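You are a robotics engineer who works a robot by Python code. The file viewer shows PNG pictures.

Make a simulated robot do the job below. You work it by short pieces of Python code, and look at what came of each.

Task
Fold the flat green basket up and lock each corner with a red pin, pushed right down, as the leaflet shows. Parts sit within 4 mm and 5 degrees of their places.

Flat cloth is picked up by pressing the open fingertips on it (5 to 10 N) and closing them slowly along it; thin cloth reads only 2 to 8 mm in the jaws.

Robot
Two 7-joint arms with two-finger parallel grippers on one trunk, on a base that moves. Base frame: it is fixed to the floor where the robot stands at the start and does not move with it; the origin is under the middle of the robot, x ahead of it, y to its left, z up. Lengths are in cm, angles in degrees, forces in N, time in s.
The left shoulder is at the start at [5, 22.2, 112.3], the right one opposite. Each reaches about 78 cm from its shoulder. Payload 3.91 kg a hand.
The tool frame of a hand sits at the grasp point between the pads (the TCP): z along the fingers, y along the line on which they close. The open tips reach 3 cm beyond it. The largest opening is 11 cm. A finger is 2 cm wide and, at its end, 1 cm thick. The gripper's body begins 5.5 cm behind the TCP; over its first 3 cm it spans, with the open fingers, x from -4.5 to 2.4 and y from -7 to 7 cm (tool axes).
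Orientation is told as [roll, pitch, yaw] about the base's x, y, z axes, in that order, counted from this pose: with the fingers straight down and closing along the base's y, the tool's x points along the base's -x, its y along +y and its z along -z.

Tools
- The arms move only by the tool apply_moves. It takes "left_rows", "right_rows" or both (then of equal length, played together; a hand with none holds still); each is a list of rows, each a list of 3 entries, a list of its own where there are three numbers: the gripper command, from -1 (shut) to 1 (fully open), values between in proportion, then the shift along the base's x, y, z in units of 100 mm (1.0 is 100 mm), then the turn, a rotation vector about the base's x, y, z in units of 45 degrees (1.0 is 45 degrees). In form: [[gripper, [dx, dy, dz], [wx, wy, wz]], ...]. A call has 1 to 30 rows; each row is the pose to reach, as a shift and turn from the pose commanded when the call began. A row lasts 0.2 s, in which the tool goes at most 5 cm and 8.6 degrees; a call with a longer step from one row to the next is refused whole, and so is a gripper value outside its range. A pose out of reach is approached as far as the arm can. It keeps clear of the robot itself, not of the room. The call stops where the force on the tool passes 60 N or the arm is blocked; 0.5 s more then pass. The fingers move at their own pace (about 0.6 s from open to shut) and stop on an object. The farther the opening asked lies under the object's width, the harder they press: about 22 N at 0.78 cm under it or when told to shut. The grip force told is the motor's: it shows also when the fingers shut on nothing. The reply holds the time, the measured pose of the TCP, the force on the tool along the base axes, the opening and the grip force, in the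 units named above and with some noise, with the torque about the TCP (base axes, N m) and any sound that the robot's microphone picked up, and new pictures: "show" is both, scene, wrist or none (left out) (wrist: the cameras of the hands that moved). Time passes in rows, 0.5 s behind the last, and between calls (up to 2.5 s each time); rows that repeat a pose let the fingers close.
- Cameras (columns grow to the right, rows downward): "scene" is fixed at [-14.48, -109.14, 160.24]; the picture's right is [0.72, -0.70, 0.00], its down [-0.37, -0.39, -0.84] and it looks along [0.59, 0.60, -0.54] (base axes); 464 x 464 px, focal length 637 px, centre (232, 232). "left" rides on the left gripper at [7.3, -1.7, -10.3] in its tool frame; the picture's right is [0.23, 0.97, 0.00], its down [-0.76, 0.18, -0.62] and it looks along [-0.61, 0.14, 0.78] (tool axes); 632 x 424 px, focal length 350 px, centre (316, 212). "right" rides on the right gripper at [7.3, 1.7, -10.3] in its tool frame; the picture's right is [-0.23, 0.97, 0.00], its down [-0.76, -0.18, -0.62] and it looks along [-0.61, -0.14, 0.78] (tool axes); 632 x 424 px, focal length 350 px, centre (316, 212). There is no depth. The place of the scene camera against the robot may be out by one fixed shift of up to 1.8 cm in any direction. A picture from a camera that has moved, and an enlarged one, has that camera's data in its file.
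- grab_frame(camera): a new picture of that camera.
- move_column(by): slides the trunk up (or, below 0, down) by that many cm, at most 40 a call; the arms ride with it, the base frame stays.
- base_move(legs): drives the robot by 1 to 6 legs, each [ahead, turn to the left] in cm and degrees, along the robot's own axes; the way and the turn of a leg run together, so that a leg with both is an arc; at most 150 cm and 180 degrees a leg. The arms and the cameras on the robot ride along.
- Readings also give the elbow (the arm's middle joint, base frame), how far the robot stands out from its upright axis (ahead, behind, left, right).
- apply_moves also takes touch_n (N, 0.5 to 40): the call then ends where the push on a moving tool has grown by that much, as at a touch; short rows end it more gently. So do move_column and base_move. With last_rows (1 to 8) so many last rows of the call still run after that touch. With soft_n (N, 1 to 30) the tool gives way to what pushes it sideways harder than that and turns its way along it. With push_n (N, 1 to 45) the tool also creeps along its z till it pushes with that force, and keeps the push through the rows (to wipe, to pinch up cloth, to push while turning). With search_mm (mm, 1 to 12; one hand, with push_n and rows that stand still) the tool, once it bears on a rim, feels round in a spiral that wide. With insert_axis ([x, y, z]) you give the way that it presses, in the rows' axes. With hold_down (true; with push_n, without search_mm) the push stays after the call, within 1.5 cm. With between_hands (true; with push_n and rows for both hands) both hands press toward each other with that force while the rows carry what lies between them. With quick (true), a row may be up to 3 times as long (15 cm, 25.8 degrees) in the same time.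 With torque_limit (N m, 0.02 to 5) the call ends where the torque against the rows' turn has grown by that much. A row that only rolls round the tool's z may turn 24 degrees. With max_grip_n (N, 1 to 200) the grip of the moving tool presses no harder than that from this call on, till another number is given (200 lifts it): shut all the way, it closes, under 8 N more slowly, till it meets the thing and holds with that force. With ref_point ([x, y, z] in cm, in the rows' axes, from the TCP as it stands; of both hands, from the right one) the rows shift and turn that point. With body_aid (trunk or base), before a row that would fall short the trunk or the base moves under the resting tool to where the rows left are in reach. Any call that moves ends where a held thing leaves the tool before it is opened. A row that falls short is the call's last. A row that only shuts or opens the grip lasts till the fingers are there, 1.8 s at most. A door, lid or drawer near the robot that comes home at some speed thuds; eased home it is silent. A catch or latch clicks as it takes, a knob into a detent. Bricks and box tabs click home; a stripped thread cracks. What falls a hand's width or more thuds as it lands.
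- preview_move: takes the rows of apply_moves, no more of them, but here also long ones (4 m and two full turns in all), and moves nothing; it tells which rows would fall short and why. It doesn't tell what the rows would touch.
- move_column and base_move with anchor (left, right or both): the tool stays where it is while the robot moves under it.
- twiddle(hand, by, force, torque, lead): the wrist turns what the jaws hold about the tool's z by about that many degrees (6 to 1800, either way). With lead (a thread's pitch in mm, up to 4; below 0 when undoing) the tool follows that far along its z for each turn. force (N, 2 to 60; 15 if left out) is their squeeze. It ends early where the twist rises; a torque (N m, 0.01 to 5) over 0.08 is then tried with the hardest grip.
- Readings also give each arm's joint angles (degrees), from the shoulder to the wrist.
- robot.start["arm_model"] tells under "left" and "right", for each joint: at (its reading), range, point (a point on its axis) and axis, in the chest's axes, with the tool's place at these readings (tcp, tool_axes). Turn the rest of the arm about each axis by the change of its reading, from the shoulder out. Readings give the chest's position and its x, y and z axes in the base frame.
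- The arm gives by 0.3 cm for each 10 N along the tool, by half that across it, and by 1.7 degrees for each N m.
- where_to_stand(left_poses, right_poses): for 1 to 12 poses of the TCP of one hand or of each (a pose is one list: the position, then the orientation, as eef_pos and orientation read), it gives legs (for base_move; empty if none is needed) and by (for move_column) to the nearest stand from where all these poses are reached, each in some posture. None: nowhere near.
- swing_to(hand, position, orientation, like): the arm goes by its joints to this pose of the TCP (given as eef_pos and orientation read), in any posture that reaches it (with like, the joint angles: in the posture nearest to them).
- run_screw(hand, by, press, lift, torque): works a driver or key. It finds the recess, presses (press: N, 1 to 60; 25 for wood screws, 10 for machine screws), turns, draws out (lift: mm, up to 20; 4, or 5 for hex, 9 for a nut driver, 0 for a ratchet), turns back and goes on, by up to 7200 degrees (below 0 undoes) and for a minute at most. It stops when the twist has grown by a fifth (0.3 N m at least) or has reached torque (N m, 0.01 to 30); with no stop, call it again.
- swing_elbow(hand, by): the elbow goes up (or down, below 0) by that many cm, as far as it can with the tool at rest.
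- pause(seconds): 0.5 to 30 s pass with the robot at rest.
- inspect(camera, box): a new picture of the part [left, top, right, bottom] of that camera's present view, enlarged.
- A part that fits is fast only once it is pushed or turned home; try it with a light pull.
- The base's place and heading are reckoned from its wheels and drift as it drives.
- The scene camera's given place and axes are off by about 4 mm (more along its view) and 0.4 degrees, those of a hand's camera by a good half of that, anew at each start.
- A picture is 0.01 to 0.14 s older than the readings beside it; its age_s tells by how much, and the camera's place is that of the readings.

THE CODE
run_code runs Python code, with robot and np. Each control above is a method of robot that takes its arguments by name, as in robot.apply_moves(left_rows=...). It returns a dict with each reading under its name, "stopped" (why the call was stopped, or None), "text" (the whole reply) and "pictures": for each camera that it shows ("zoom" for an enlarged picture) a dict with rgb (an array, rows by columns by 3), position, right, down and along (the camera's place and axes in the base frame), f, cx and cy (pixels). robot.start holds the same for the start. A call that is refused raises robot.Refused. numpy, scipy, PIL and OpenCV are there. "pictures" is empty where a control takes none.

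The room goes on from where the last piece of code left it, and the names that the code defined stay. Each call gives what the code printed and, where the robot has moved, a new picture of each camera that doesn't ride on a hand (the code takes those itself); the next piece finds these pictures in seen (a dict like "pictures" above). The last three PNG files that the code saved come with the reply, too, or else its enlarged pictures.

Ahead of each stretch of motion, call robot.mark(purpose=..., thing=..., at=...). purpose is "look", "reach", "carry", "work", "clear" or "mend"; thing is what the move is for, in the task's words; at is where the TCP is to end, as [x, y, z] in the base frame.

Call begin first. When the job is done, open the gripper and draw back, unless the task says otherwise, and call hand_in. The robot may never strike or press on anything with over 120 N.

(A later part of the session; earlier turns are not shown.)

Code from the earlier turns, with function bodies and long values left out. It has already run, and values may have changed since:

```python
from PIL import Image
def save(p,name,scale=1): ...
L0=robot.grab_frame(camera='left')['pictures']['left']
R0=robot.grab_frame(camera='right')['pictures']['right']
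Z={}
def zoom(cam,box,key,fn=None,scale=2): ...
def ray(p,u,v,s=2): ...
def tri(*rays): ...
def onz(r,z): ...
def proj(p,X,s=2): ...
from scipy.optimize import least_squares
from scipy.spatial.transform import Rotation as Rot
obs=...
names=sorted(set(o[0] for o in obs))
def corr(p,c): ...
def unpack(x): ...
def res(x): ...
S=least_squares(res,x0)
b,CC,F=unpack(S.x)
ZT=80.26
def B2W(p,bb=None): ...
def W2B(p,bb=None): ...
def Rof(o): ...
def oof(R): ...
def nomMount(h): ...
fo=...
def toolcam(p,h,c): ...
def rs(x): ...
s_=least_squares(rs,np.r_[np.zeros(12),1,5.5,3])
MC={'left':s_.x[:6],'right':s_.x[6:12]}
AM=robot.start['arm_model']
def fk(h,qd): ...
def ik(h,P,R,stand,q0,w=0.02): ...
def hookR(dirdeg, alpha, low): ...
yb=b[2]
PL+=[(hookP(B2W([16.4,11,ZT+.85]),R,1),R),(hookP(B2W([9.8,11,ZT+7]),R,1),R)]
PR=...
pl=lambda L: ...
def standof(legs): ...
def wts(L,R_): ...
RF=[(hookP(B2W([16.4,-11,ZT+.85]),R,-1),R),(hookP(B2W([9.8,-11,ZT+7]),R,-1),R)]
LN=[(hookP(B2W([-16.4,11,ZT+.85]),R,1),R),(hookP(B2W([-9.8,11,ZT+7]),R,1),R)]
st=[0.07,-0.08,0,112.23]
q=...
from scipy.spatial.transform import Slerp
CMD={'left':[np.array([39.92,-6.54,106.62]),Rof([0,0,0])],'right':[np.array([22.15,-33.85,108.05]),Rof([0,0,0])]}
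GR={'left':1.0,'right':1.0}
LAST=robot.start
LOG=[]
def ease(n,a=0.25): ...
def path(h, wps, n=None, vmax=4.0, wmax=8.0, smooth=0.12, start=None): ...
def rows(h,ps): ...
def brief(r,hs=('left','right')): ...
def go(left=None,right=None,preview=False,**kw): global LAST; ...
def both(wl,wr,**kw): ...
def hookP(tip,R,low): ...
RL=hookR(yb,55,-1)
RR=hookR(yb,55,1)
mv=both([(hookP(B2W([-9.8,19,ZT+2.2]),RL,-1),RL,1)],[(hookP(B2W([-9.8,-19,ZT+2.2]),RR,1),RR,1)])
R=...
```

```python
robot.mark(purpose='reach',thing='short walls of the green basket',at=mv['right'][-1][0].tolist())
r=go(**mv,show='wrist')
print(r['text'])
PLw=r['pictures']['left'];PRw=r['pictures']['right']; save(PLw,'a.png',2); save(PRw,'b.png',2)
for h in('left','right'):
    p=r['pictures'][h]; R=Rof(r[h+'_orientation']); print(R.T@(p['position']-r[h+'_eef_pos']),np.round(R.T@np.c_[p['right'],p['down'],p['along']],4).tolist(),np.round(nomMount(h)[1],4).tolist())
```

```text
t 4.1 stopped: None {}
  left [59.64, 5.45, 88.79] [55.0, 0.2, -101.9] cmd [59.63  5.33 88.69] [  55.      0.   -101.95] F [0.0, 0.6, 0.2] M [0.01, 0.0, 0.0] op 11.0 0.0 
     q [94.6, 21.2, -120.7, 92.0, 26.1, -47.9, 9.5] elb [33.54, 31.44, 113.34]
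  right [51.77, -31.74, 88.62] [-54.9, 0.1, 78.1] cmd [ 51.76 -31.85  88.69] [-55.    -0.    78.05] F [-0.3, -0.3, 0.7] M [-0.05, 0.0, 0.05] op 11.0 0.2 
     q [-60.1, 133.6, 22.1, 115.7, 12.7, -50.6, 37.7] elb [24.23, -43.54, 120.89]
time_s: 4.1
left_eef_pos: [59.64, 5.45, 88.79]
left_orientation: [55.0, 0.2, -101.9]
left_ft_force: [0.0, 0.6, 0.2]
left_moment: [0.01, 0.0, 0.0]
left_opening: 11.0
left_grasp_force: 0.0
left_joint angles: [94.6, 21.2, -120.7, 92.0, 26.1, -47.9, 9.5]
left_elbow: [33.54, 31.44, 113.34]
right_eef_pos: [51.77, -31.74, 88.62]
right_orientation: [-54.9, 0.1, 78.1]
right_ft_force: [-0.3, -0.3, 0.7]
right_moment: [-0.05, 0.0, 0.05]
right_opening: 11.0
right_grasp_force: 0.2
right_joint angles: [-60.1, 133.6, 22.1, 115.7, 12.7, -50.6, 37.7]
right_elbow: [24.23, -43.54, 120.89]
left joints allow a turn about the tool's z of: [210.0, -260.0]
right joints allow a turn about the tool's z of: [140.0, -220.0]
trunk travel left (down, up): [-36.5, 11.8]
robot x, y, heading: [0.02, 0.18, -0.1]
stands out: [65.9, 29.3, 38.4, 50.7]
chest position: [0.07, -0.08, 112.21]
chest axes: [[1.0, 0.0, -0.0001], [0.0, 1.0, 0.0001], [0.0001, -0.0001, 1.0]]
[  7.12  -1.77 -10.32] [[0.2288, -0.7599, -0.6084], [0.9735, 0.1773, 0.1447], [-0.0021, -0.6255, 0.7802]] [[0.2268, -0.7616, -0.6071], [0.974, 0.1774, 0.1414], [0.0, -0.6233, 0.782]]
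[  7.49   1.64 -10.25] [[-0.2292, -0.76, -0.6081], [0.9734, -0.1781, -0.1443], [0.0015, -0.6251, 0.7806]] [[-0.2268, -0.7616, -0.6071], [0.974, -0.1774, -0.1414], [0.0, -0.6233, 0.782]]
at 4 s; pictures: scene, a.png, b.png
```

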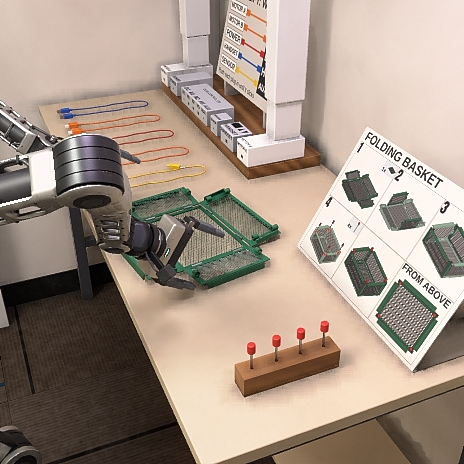

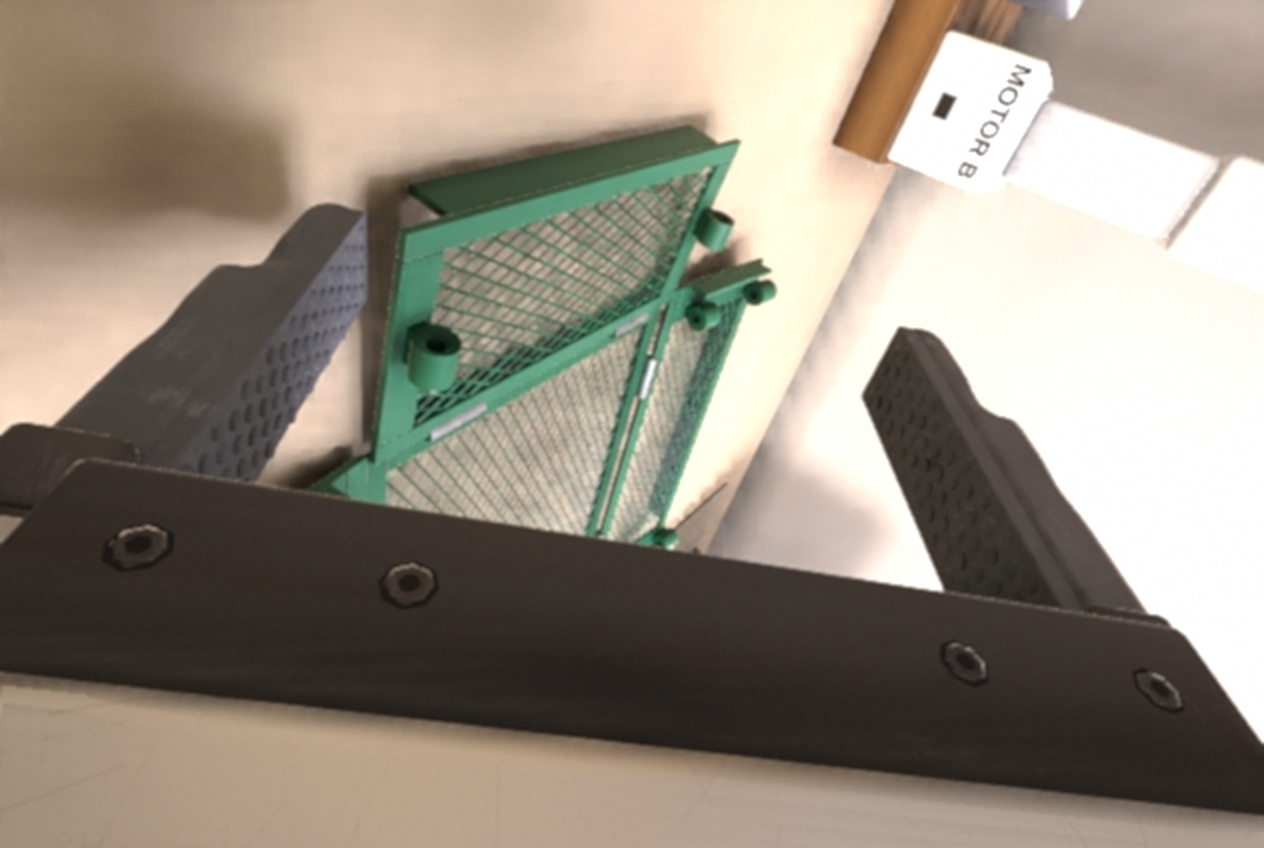

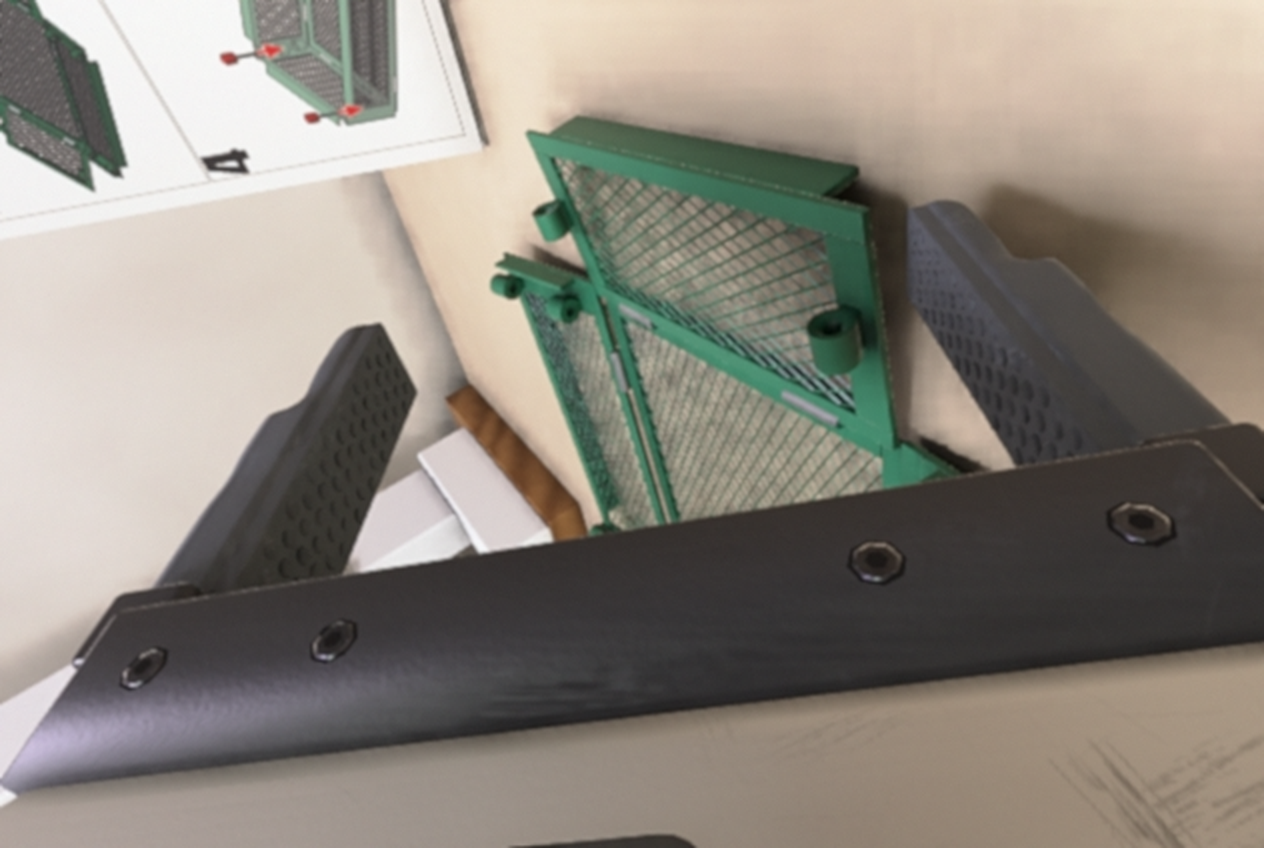

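```python
def nomMount(h):
    s=1 if h=='right' else -1
    pos=np.array([7.3,1.7*s,-10.3]); e=-np.array([7.3,1.7*s,0]);e/=np.linalg.norm(e)
    a=np.arctan2(0.6243,0.7812); sa,ca=np.sin(a),np.cos(a)
    al=e*sa+np.array([0,0,ca]); dn=e*ca+np.array([0,0,-sa]); rt=np.cross(dn,al)
    return pos,np.c_[rt,dn,al]
def tcpof(p,h):
    pos,A=nomMount(h); R=Rot.from_matrix(np.c_[p['right'],p['down'],p['along']]@A.T).as_matrix(); return p['position']-R@pos,R
for p,h in((L0,'left'),(R0,'right'),(PLw,'left'),(PRw,'right')):
    P,R=tcpof(p,h); print(h,P,oof(R))
zoom('left',[130,50,415,240],'l3','a.png'); zoom('right',[215,45,500,235],'r3','b.png'); zoom('scene',[160,240,240,320],'s6','c.png')
print(Z['l3']['position'],PLw['position'])
```

```text
left [ 39.88  -6.53 106.59] [-0.03  0.15  0.01]
right [ 22.31 -33.8  108.03] [ 0.03 -0.01 -0.04]
left [59.56  5.27 88.78] [  55.14    0.07 -101.88]
right [ 51.82 -31.94  88.67] [-54.99  -0.04  78.05]
[51.84 14.35 93.28] [51.84 14.35 93.28]
at 4 s; pictures: a.png, b.png, c.png
```

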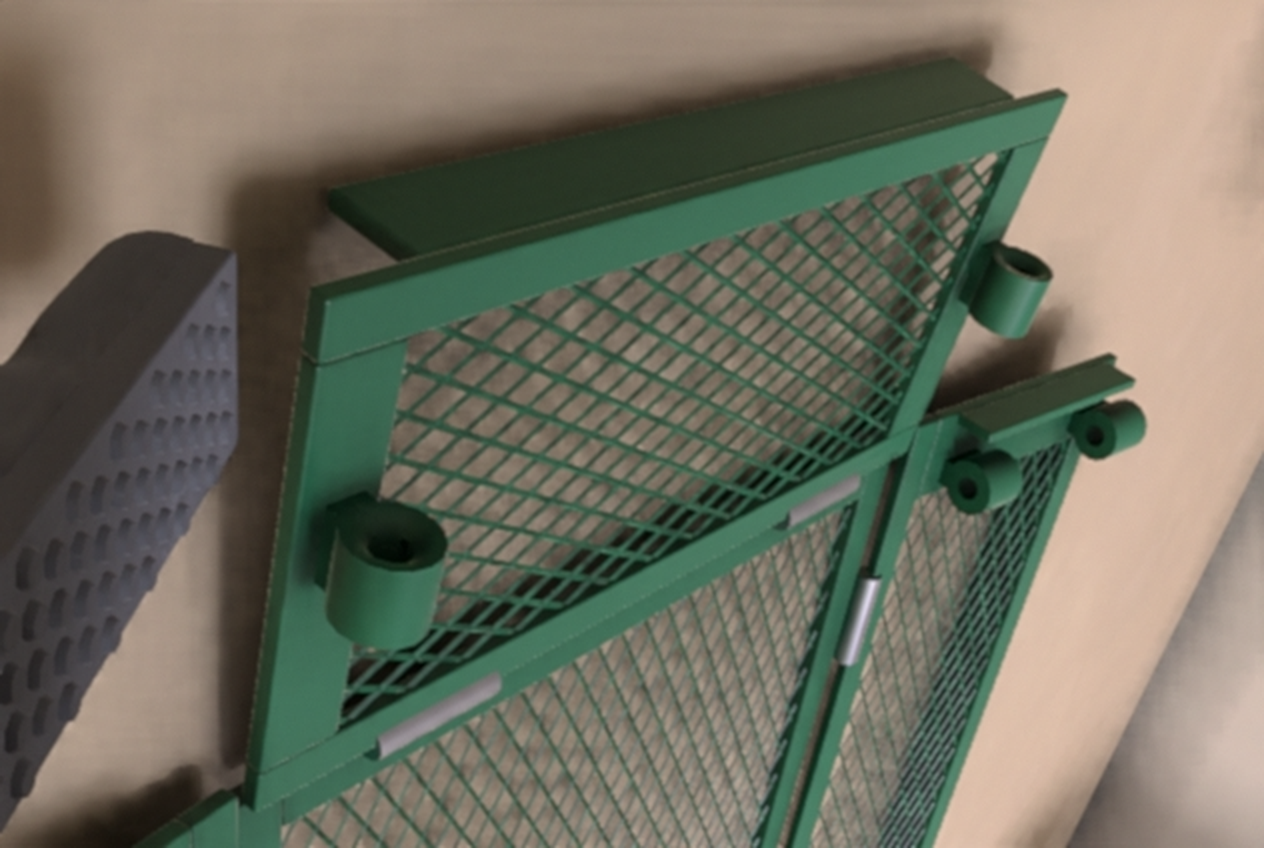

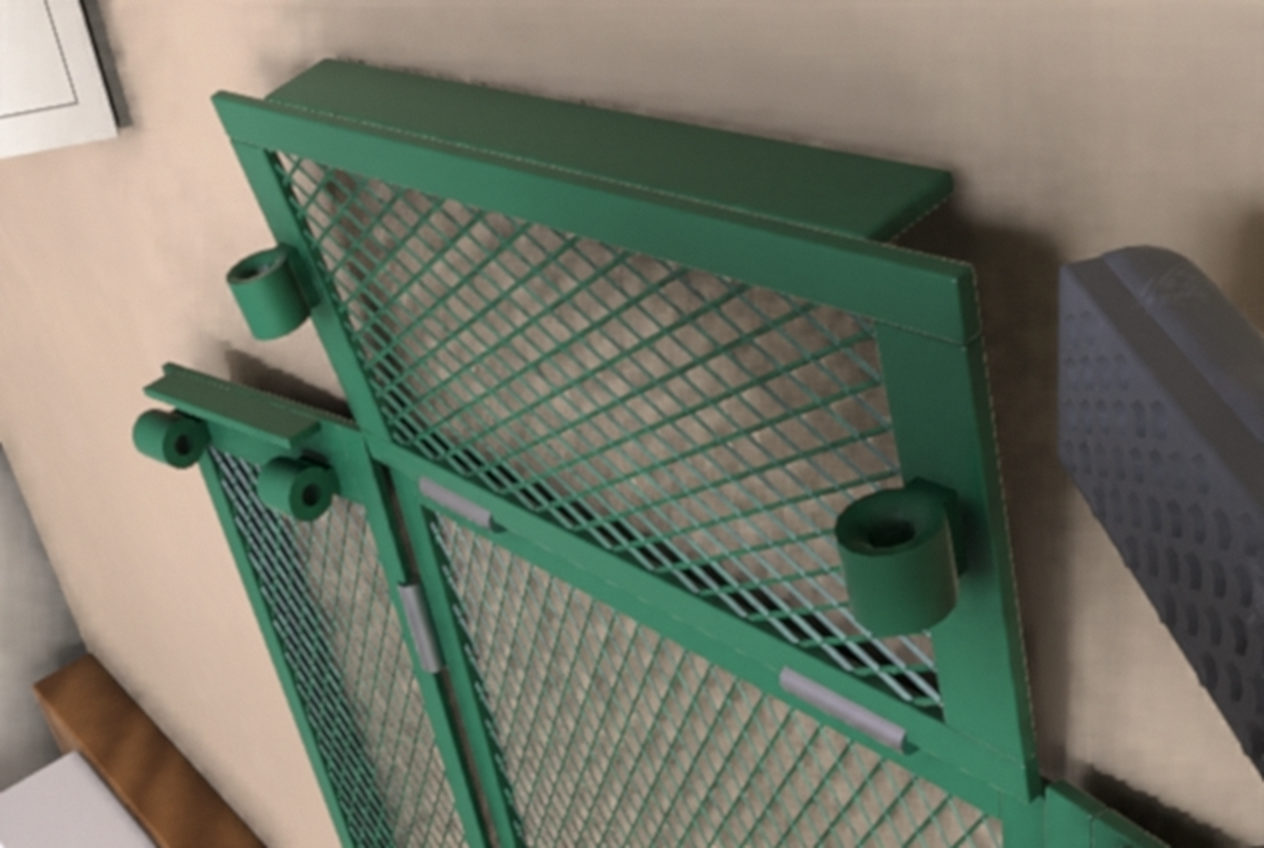

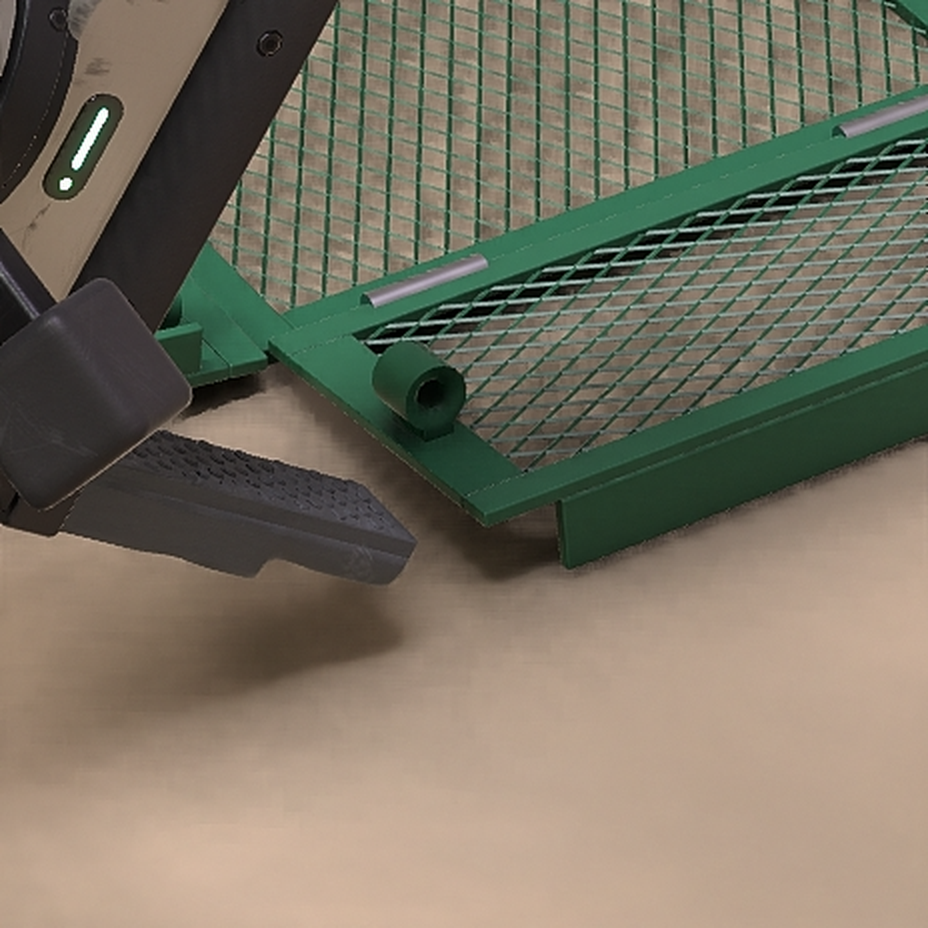

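```python
obs2=obs+[('So',-1,1,'l3',327,298),('So',1,1,'l3',1067,95),('Sl',-1,1,'l3',329,190),('Sl',1,1,'l3',951,57),('Si',-1,1,'l3',255,810),('K2o',-1,1,'l3',392,537),('K2o',1,1,'l3',1024,263),('K1i',1,1,'l3',1096,435),('K3i',1,1,'l3',969,488),('Lh',1,1,'l3',859,620),('Lo',1,1,'l3',1115,358),
('So',-1,-1,'r3',958,277),('So',1,-1,'r3',212,98),('Sl',-1,-1,'r3',951,173),('Sl',1,-1,'r3',327,59),('Si',-1,-1,'r3',1031,801),('K2o',-1,-1,'r3',889,522),('K2o',1,-1,'r3',255,266),('K1i',1,-1,'r3',184,445),('K3i',1,-1,'r3',311,495),('Lh',1,-1,'r3',421,627),('Lo',1,-1,'r3',163,367)]
Z['s6']; VIEW={'l1':0,'l2':0,'r1':1,'r2':1,'l3':2,'r3':3}
VP=[('left',np.array([39.92,-6.53,106.61]),Rof([0,0.07,0])),('right',np.array([22.18,-33.84,108.05]),Rof([0,0,0])),('left',np.array([59.61,5.35,88.75]),Rof([55.05,0.1,-101.9])),('right',np.array([51.78,-31.84,88.66]),Rof([-54.96,0.02,78.07]))]
def handcam(p,h,P,R,mc=None):
    q=toolcam(p,h,MC[h] if mc is None else mc); q['position']=P+R@q['position']
    for k in('right','down','along'): q[k]=R@q[k]
    return q
nF=3*len(names)
def res2(x):
    b,c,F=unpack(x); e=x[21+nF:21+nF+24].reshape(4,6); fg=x[-3:]; out=[]
    V=[(h,P+e[i,:3],Rot.from_rotvec(np.radians(e[i,3:])).as_matrix()@R) for i,(h,P,R) in enumerate(VP)]
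    cams={k:(corr(Z[k],c['s']) if k[0]=='s' else handcam(Z[k],*V[VIEW[k]],c[k[0]])) for k in set(o[3] for o in obs2)|{'s6','sf'}}
    Rb=Rot.from_euler('z',b[2],degrees=True).as_matrix()
    for n,su,sv,k,u,v in obs2: out+=list((proj(cams[k],Rb@(F[n]*[su,sv,1])+[b[0],b[1],0])-[u,v])/1.5)
    for h in('left','right'):
        for k,(a,s),u,v in fo[h]: out+=list((proj(toolcam(Z[k],h,c[h[0]]),fg*[a,s,1])-[u,v])/2.5)
    for k,i,a,u,v in [('s6',3,1,417,540),('s6',3,-1,360,483),('sf',1,1,156,377),('sf',1,-1,241,339)]:
        out+=list((proj(cams[k],V[i][1]+V[i][2]@(fg*[a,1,1]))-[u,v])/2)
    out+=list(c['s'][:3]/1.0)+list(c['s'][3:]/0.3)
    for k in 'lr': out+=list(c[k][:3]/0.2)+list(c[k][3:]/0.2)
    out+=list((e/[.06,.06,.06,.08,.08,.08]).ravel())+list((fg-[1,5.5,3])/0.05)+[(F['Ll'][2]-F['Sl'][2])/0.02]
    return np.array(out)
S2=least_squares(res2,np.r_[S.x,np.zeros(24),1,5.5,3]); b,CC,F=unpack(S2.x); cs=CC['s']; MC={'left':CC['l'],'right':CC['r']}
print(b,CC,S2.x[21+nF:21+nF+24].reshape(4,6),S2.x[-3:])
for n in names: print(n,F[n])
print(np.sqrt(np.mean(S2.fun**2)),np.abs(S2.fun).max()); print(np.sqrt(np.diag(np.linalg.inv(S2.jac.T@S2.jac)))[:24])
```

```text
[ 64.77 -15.34 -11.92] {'s': array([ 0.19, -0.43, -1.35,  0.12, -0.06, -0.06]), 'l': array([-0.06, -0.06,  0.23, -0.02, -0.18,  0.05]), 'r': array([-0.03, -0.16,  0.  ,  0.11,  0.01,  0.11])} [[ 0.04 -0.04  0.02 -0.01 -0.02  0.07]
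 [-0.02  0.    0.   -0.03  0.    0.04]
 [ 0.03  0.01 -0.02  0.03 -0.01 -0.04]
 [-0.05  0.03  0.    0.02  0.01 -0.01]] [0.97 5.56 2.96]
K1i [15.04 10.2  82.34]
K1o [16.43 10.19 82.53]
K2i [ 7.71 14.98 82.02]
K2o [ 7.73 16.15 82.23]
K3i [ 9.9  10.19 81.68]
K3o [11.13 10.18 81.87]
Lh [ 8.58  6.57 80.62]
Li [ 8.67 11.59 80.63]
Ll [16.71  9.34 80.05]
Lo [16.54 11.58 81.64]
Sh [ 5.09 11.08 80.62]
Si [ 8.35 11.12 80.64]
Sl [ 6.85 19.22 80.06]
So [ 8.36 19.01 81.72]
0.6624962433599593 2.3270616294141746
[0.06 0.04 0.06 0.15 0.19 0.16 0.05 0.04 0.07 0.04 0.03 0.06 0.07 0.09
 0.07 0.04 0.03 0.06 0.08 0.08 0.07 0.04 0.03 0.06]
at 4 s; pictures: none, as the robot has not moved
```

```python
ZT=80.05; ZH=80.62; yb=b[2]; b0=b.copy()
def hookP(tip,R,low): return np.array(tip)-R@[0,5.54*low,2.97]
wl=[(hookP(B2W([-9.0,19,80.9]),RL,-1),RL,1),(hookP(B2W([-7.74,19,80.88]),RL,-1),RL,1)]
wr=[(hookP(B2W([-9.0,-19,80.93]),RR,1),RR,1),(hookP(B2W([-7.74,-19,80.92]),RR,1),RR,1)]
mv=both(wl,wr,vmax=0.7)
robot.mark(purpose='reach',thing='short walls of the green basket',at=mv['right'][-1][0].tolist())
r=go(**mv)
zoom('left',[130,50,415,240],'l4','a.png'); zoom('right',[215,45,500,235],'r4','b.png'); zoom('scene',[160,240,240,320],'s7','c.png')
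for k,h in(('l4','left'),('r4','right')):
    P,R=tcpof(Z[k],h); print(P,oof(R))
```

```text
t 6.0 stopped: None {}
  left [61.64, 4.65, 87.1] [55.0, 0.2, -101.9] cmd [61.85  4.69 87.12] [  55.      0.   -101.95] F [-0.8, 0.3, 0.0] M [-0.02, 0.02, -0.01] op 11.0 0.0 
     q [91.6, 18.0, -120.3, 84.5, 26.2, -44.7, 8.4] elb [34.03, 29.61, 112.03]
  right [53.98, -32.47, 87.09] [-55.0, -0.2, 78.1] cmd [ 54.   -32.49  87.16] [-55.    -0.    78.05] F [-0.4, -0.6, -1.1] M [-0.01, 0.01, 0.06] op 11.0 0.0 
     q [-64.4, 135.5, 23.8, 109.0, 12.2, -47.2, 38.6] elb [25.52, -42.32, 120.07]
[61.57  4.65 87.04] [  55.04    0.12 -101.84]
[ 54.25 -32.53  87.24] [-54.82  -0.02  78.  ]
at 6 s; pictures: scene, a.png, b.png, c.png
```

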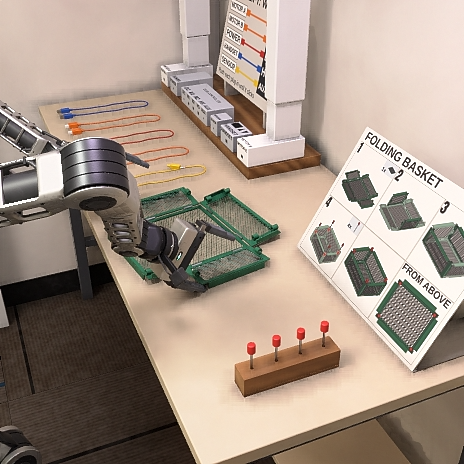

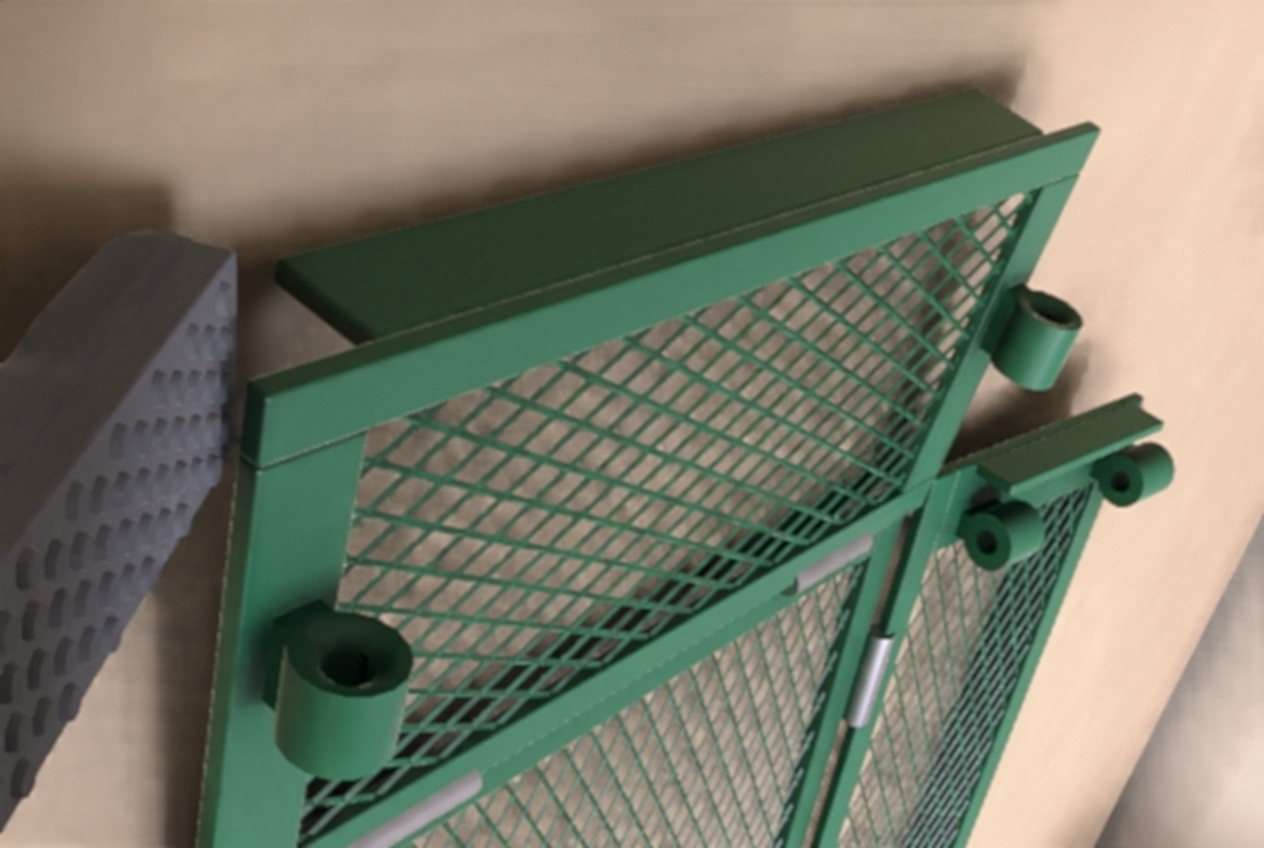

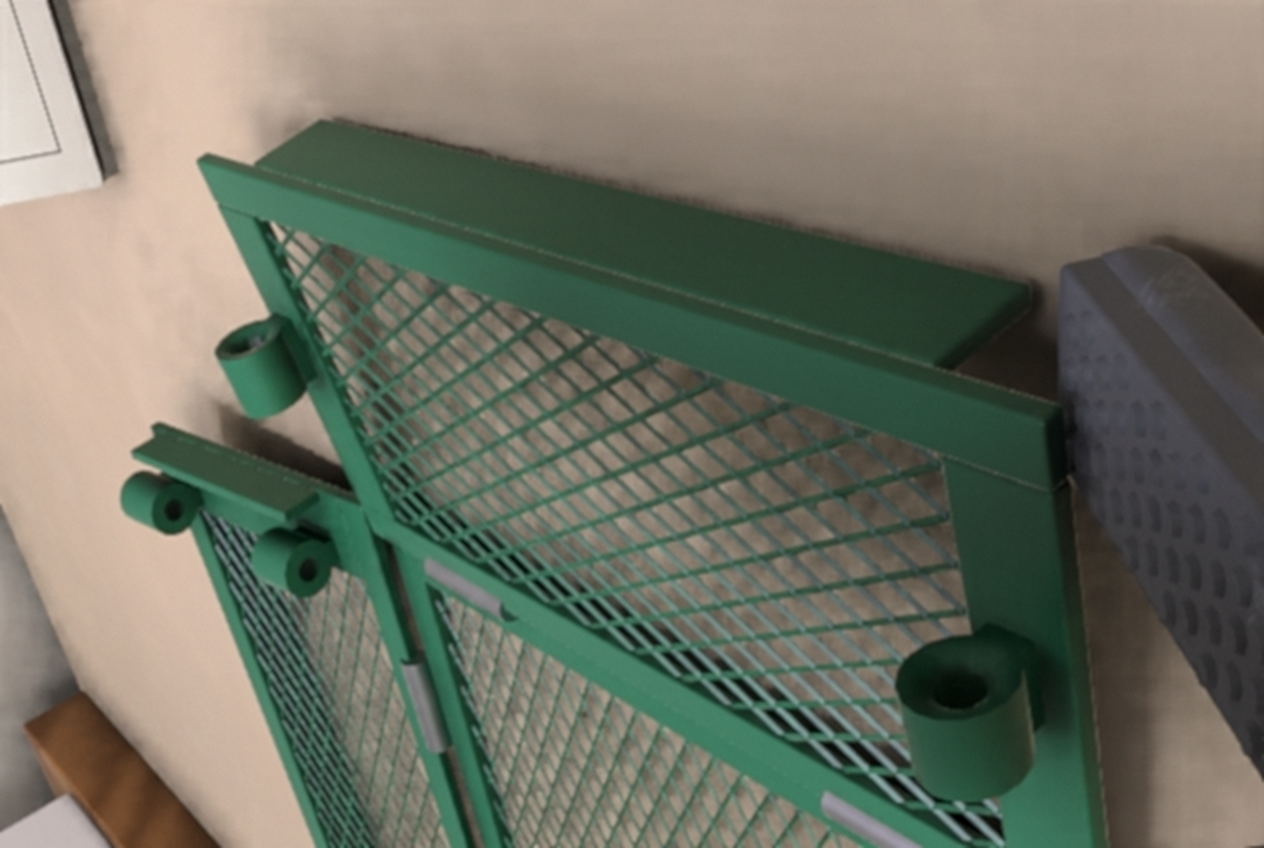

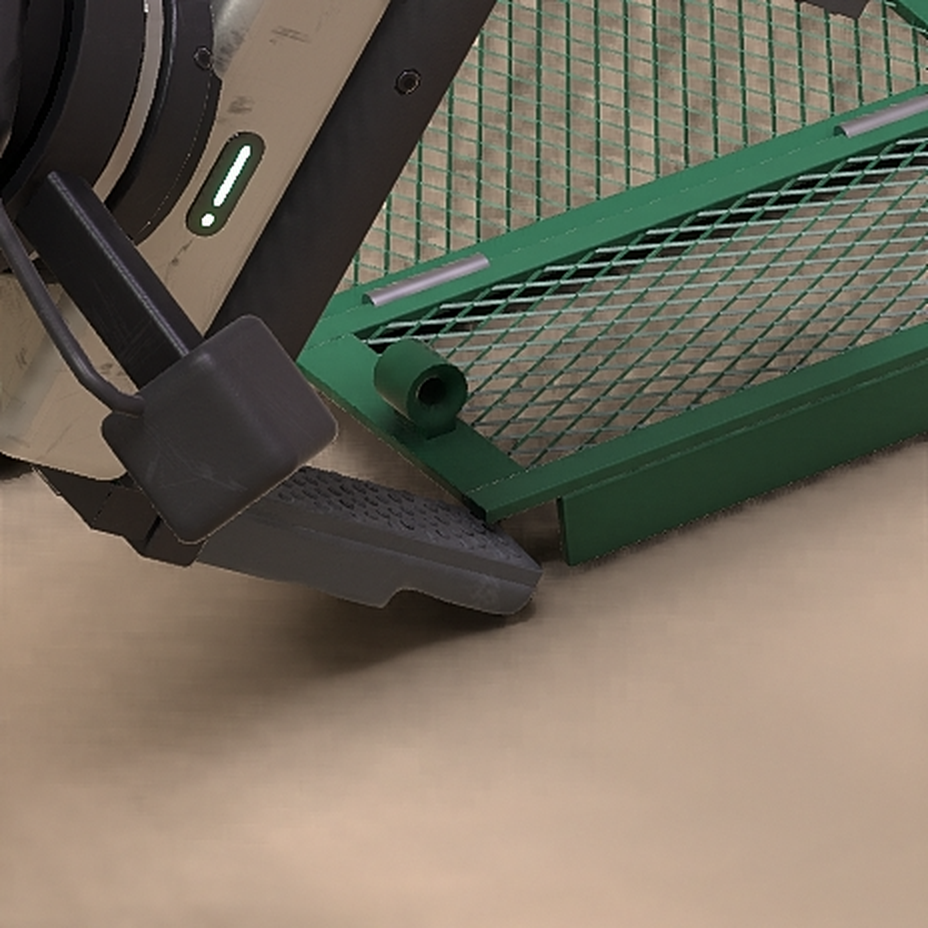

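```python
def pnp(h,k,pts,sp=0.3,so=0.15):
    P,R=tcpof(Z[k],h)
    def f(e):
        c=handcam(Z[k],h,P+e[:3],Rot.from_rotvec(np.radians(e[3:])).as_matrix()@R)
        return np.r_[np.concatenate([(proj(c,X)-[u,v])/1.5 for X,u,v in pts]),e[:3]/sp,e[3:]/so]
    s=least_squares(f,np.zeros(6)); print('e',s.x,'res',s.fun[:-6])
    return P+s.x[:3],Rot.from_rotvec(np.radians(s.x[3:])).as_matrix()@R
fw=lambda n,su,sv:B2W(F[n]*[su,sv,1])
P,R=pnp('left','l4',[(fw('So',-1,1),267,398),(fw('So',1,1),1101,129),(fw('Sl',-1,1),276,263),(fw('Sl',1,1),973,88),(fw('K2o',-1,1),349,655),(fw('K1i',1,1),1120,482),(fw('K3i',1,1),987,542)])
print(P,W2B(P+R@[0,-5.54,2.97]))
P,R=pnp('right','r4',[(fw('So',-1,-1)+[0,0,.05],1046,421),(fw('So',1,-1)+[0,0,.05],196,161),(fw('Sl',-1,-1)+[0,0,.05],1030,286),(fw('K2o',-1,-1)+[0,0,.03],959,678),(fw('K1i',1,-1),175,510),(fw('K3i',1,-1),308,570)])
print(P,W2B(P+R@[0,5.54,2.97]))
print(W2B(tri(ray(corr(Z['s7'],cs),542,569),(P+R@[.97,5.54,2.97],np.array([0,0,1.])))[0]))
```

```text
e [ 0.05  0.02  0.09 -0.09  0.04 -0.15] res [-0.8  -0.63 -1.25  0.01  0.15 -0.9   0.51  1.17  1.03  1.12  0.18 -0.67
  0.23  0.21]
[61.62  4.68 87.13] [-7.96 18.94 80.88]
e [-0.29  0.05 -0.08  0.08 -0.01 -0.01] res [-0.53 -0.44  0.74 -0.25  0.25  0.13  0.27  0.42 -0.87  0.12  0.09  0.12]
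[ 53.96 -32.49  87.16] [ -7.8  -19.    80.92]
[ -7.81 -19.96  80.94]
at 6 s; pictures: none, as the robot has not moved
```

```python
def shortTip(sv,th,ov=0.6,rho=7.0,du=0,bb=None):
    t=np.radians(th)
    return B2W([-8.36+ov+du,sv*(11.08+rho*np.cos(t)+0.12*np.sin(t)+0.98),ZH+rho*np.sin(t)-0.12*np.cos(t)-ov*0.70],bb)
ths=[6.8,8,11,15,19.5,24,28,30]
mv=dict(left=[(hookP(shortTip(1,t,du=0.23),RL,-1),RL,1) for t in ths],right=[(hookP(shortTip(-1,t,du=0.04),RR,1),RR,1) for t in ths])
robot.mark(purpose='work',thing='short walls of the green basket (fold up)',at=hookP(shortTip(-1,90),RR,1).tolist())
r=go(**mv)
zoom('left',[100,30,460,270],'l5','a.png'); zoom('right',[170,30,530,270],'r5','b.png'); zoom('scene',[110,150,290,330],'s8','c.png')
```

```text
t 8.0 stopped: None {}
  left [61.79, 3.81, 89.75] [55.0, 0.2, -101.9] cmd [61.88  3.85 89.84] [  55.      0.   -101.95] F [0.5, 0.4, -1.4] M [0.02, 0.0, -0.01] op 11.0 0.1 
     q [94.8, 17.5, -119.3, 85.5, 30.9, -45.7, 5.4] elb [34.07, 29.45, 113.57]
  right [54.11, -31.72, 89.89] [-55.0, -0.2, 78.1] cmd [ 54.19 -31.69  89.84] [-55.     0.    78.05] F [0.1, 0.3, 0.5] M [-0.02, 0.03, -0.01] op 11.0 0.0 
     q [-59.2, 136.3, 23.0, 111.5, 17.2, -47.1, 35.8] elb [25.0, -42.15, 122.05]
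at 8 s; pictures: scene, a.png, b.png, c.png
```

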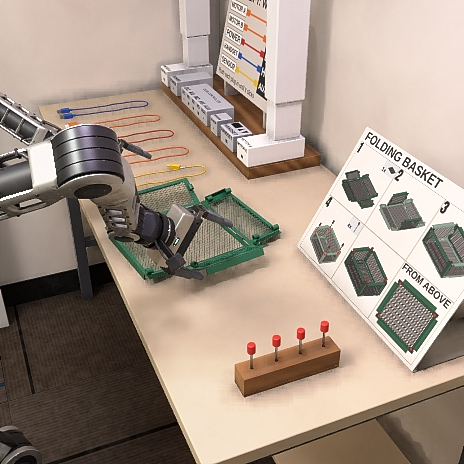

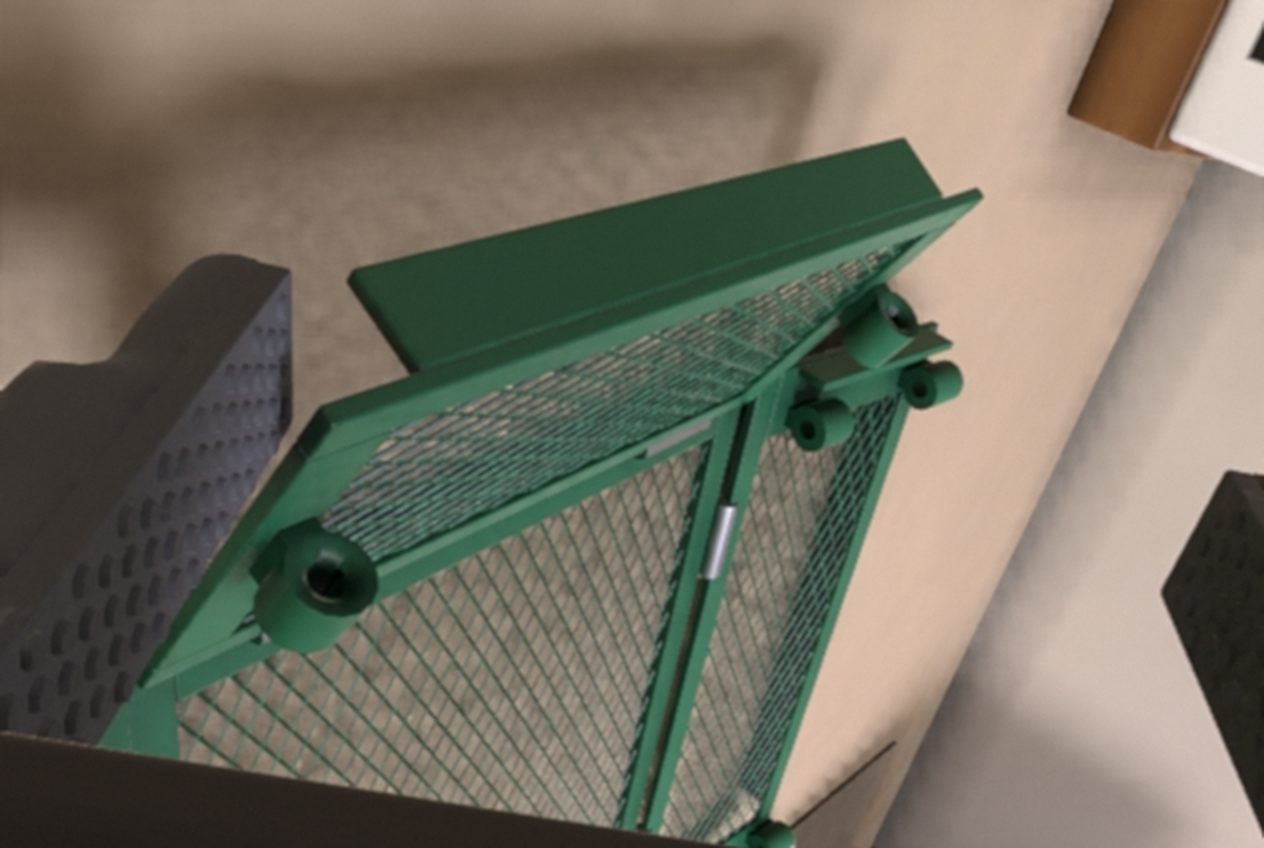

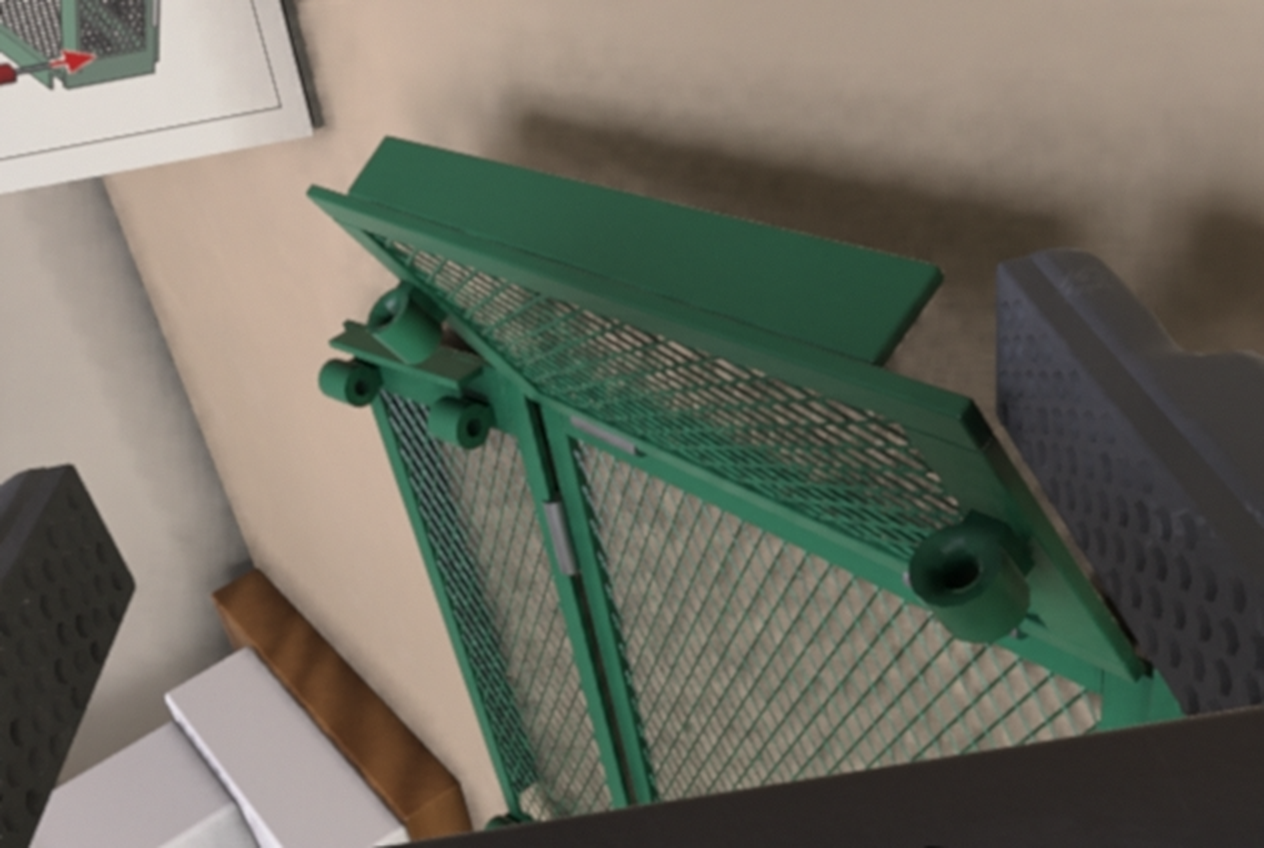

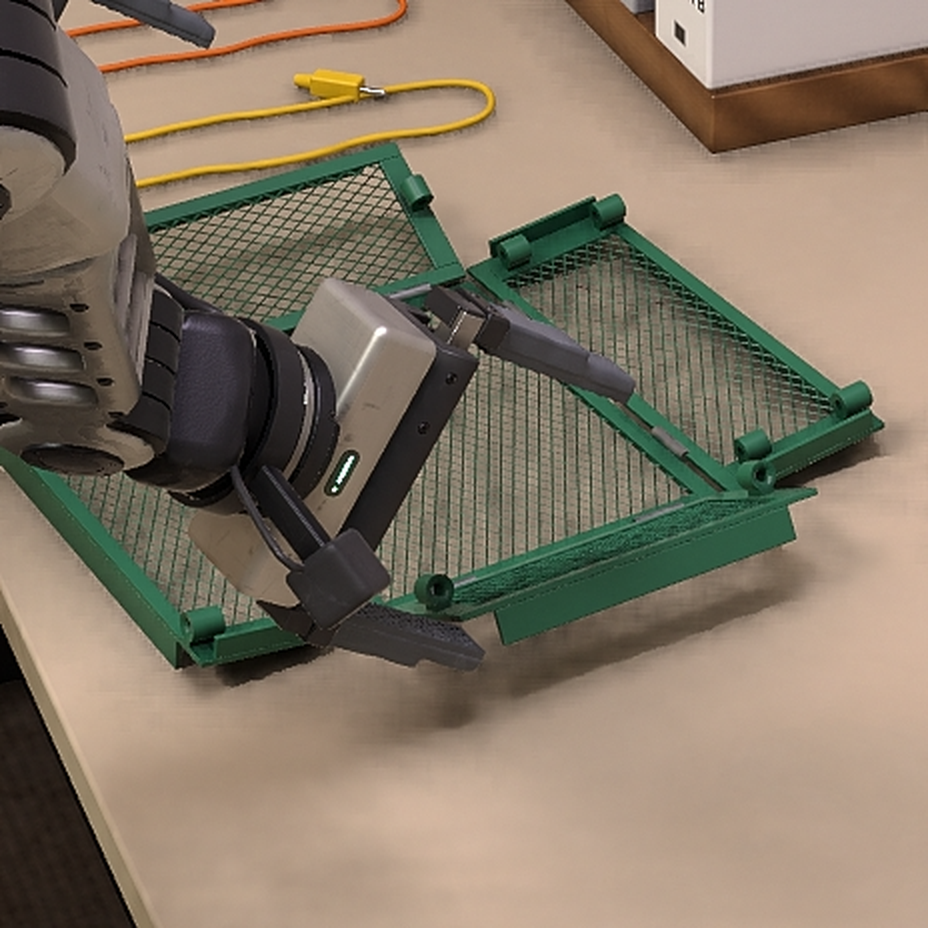

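```python
import cv2
def wallpt(w,th,rho,n,s):
    t=np.radians(th); o=rho*np.cos(t)-n*np.sin(t); z=ZH+rho*np.sin(t)+n*np.cos(t)
    return {'S-':[s,-(11.08+o),z],'S+':[s,11.08+o,z],'L-':[-(8.58+o),s,z],'L+':[8.58+o,s,z]}[w]
def overlay(c,ang,fn,bb=None):
    im=np.array(Image.fromarray(c['rgb']).resize((c['rgb'].shape[1]*2,c['rgb'].shape[0]*2),Image.LANCZOS))
    def poly(pts,col):
        X=np.array([B2W(p,bb) for p in pts])
        if ((X-c['position'])@c['along']).min()<1: return
        cv2.polylines(im,[np.int32(proj(c,X)*8-4)],True,col,1,cv2.LINE_AA,3)
    for w,th in ang.items():
        hw,lw,ks,kr=(8.36,6.85,7.72,[5.23]) if w[0]=='S' else (11.58,9.34,10.19,[8.03,2.68])
        poly([wallpt(w,th,*p) for p in[(0,.12,-hw),(8.0,.12,-hw),(8.0,.12,hw),(0,.12,hw)]],(255,255,0))
        poly([wallpt(w,th,*p) for p in[(8.01,-.15,-lw),(8.01,-1.555,-lw),(8.01,-1.555,lw),(8.01,-.15,lw)]],(255,0,255))
        for s in(-ks,ks):
            for r_ in kr: poly([wallpt(w,th,r_,.92+.65*np.cos(a),s+.65*np.sin(a)) for a in np.linspace(0,6.28,24)],(0,255,255))
    Image.fromarray(im).save(fn)
c=corr(Z['s8'],cs)
print(proj(c,fw('Lo',1,-1)),proj(c,fw('Lo',-1,-1)),proj(c,fw('Li',1,1)),proj(c,B2W(wallpt('S-',30,8,.12,8.36))),proj(c,B2W(wallpt('S+',30,8,.12,8.36))))
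ths=30+58*ease(16,0.2); ovs=np.interp(ths,[30,55,88],[0.62,0.68,0.85])
mv=dict(left=[(hookP(shortTip(1,t,o,du=0.2),RL,-1),RL,1) for t,o in zip(ths,ovs)],right=[(hookP(shortTip(-1,t,o,du=0.04),RR,1),RR,1) for t,o in zip(ths,ovs)])
go(**mv,preview=True)
r=go(**mv)
zoom('left',[100,30,460,270],'l6','a.png'); zoom('right',[170,30,530,270],'r6','b.png'); zoom('scene',[150,150,290,290],'s9')
overlay(corr(Z['s9'],cs),{'S-':88,'S+':88,'L-':7.05,'L+':7.05},'c.png')
```

```text
[880.28 423.94] [198.96 665.62] [461.77 270.48] [813.16 488.22] [388.68 144.3 ]
every row is in reach
t 11.4 stopped: None {}
  left [60.95, -1.82, 93.38] [55.1, 0.2, -101.9] cmd [60.91 -1.83 93.26] [  55.      0.   -101.95] F [0.2, 0.0, -0.4] M [0.01, -0.01, 0.0] op 11.0 0.0 
     q [98.3, 9.5, -117.1, 83.5, 38.3, -50.5, 4.2] elb [34.57, 25.62, 115.66]
  right [55.33, -26.06, 93.21] [-55.0, -0.2, 78.0] cmd [ 55.62 -26.11  93.26] [-55.     0.    78.05] F [-0.3, 0.4, -0.7] M [0.01, 0.0, 0.01] op 11.0 0.1 
     q [-59.9, 140.9, 33.1, 111.8, 29.1, -52.7, 28.4] elb [26.31, -39.91, 122.56]
at 11 s; pictures: scene, a.png, b.png, c.png
```

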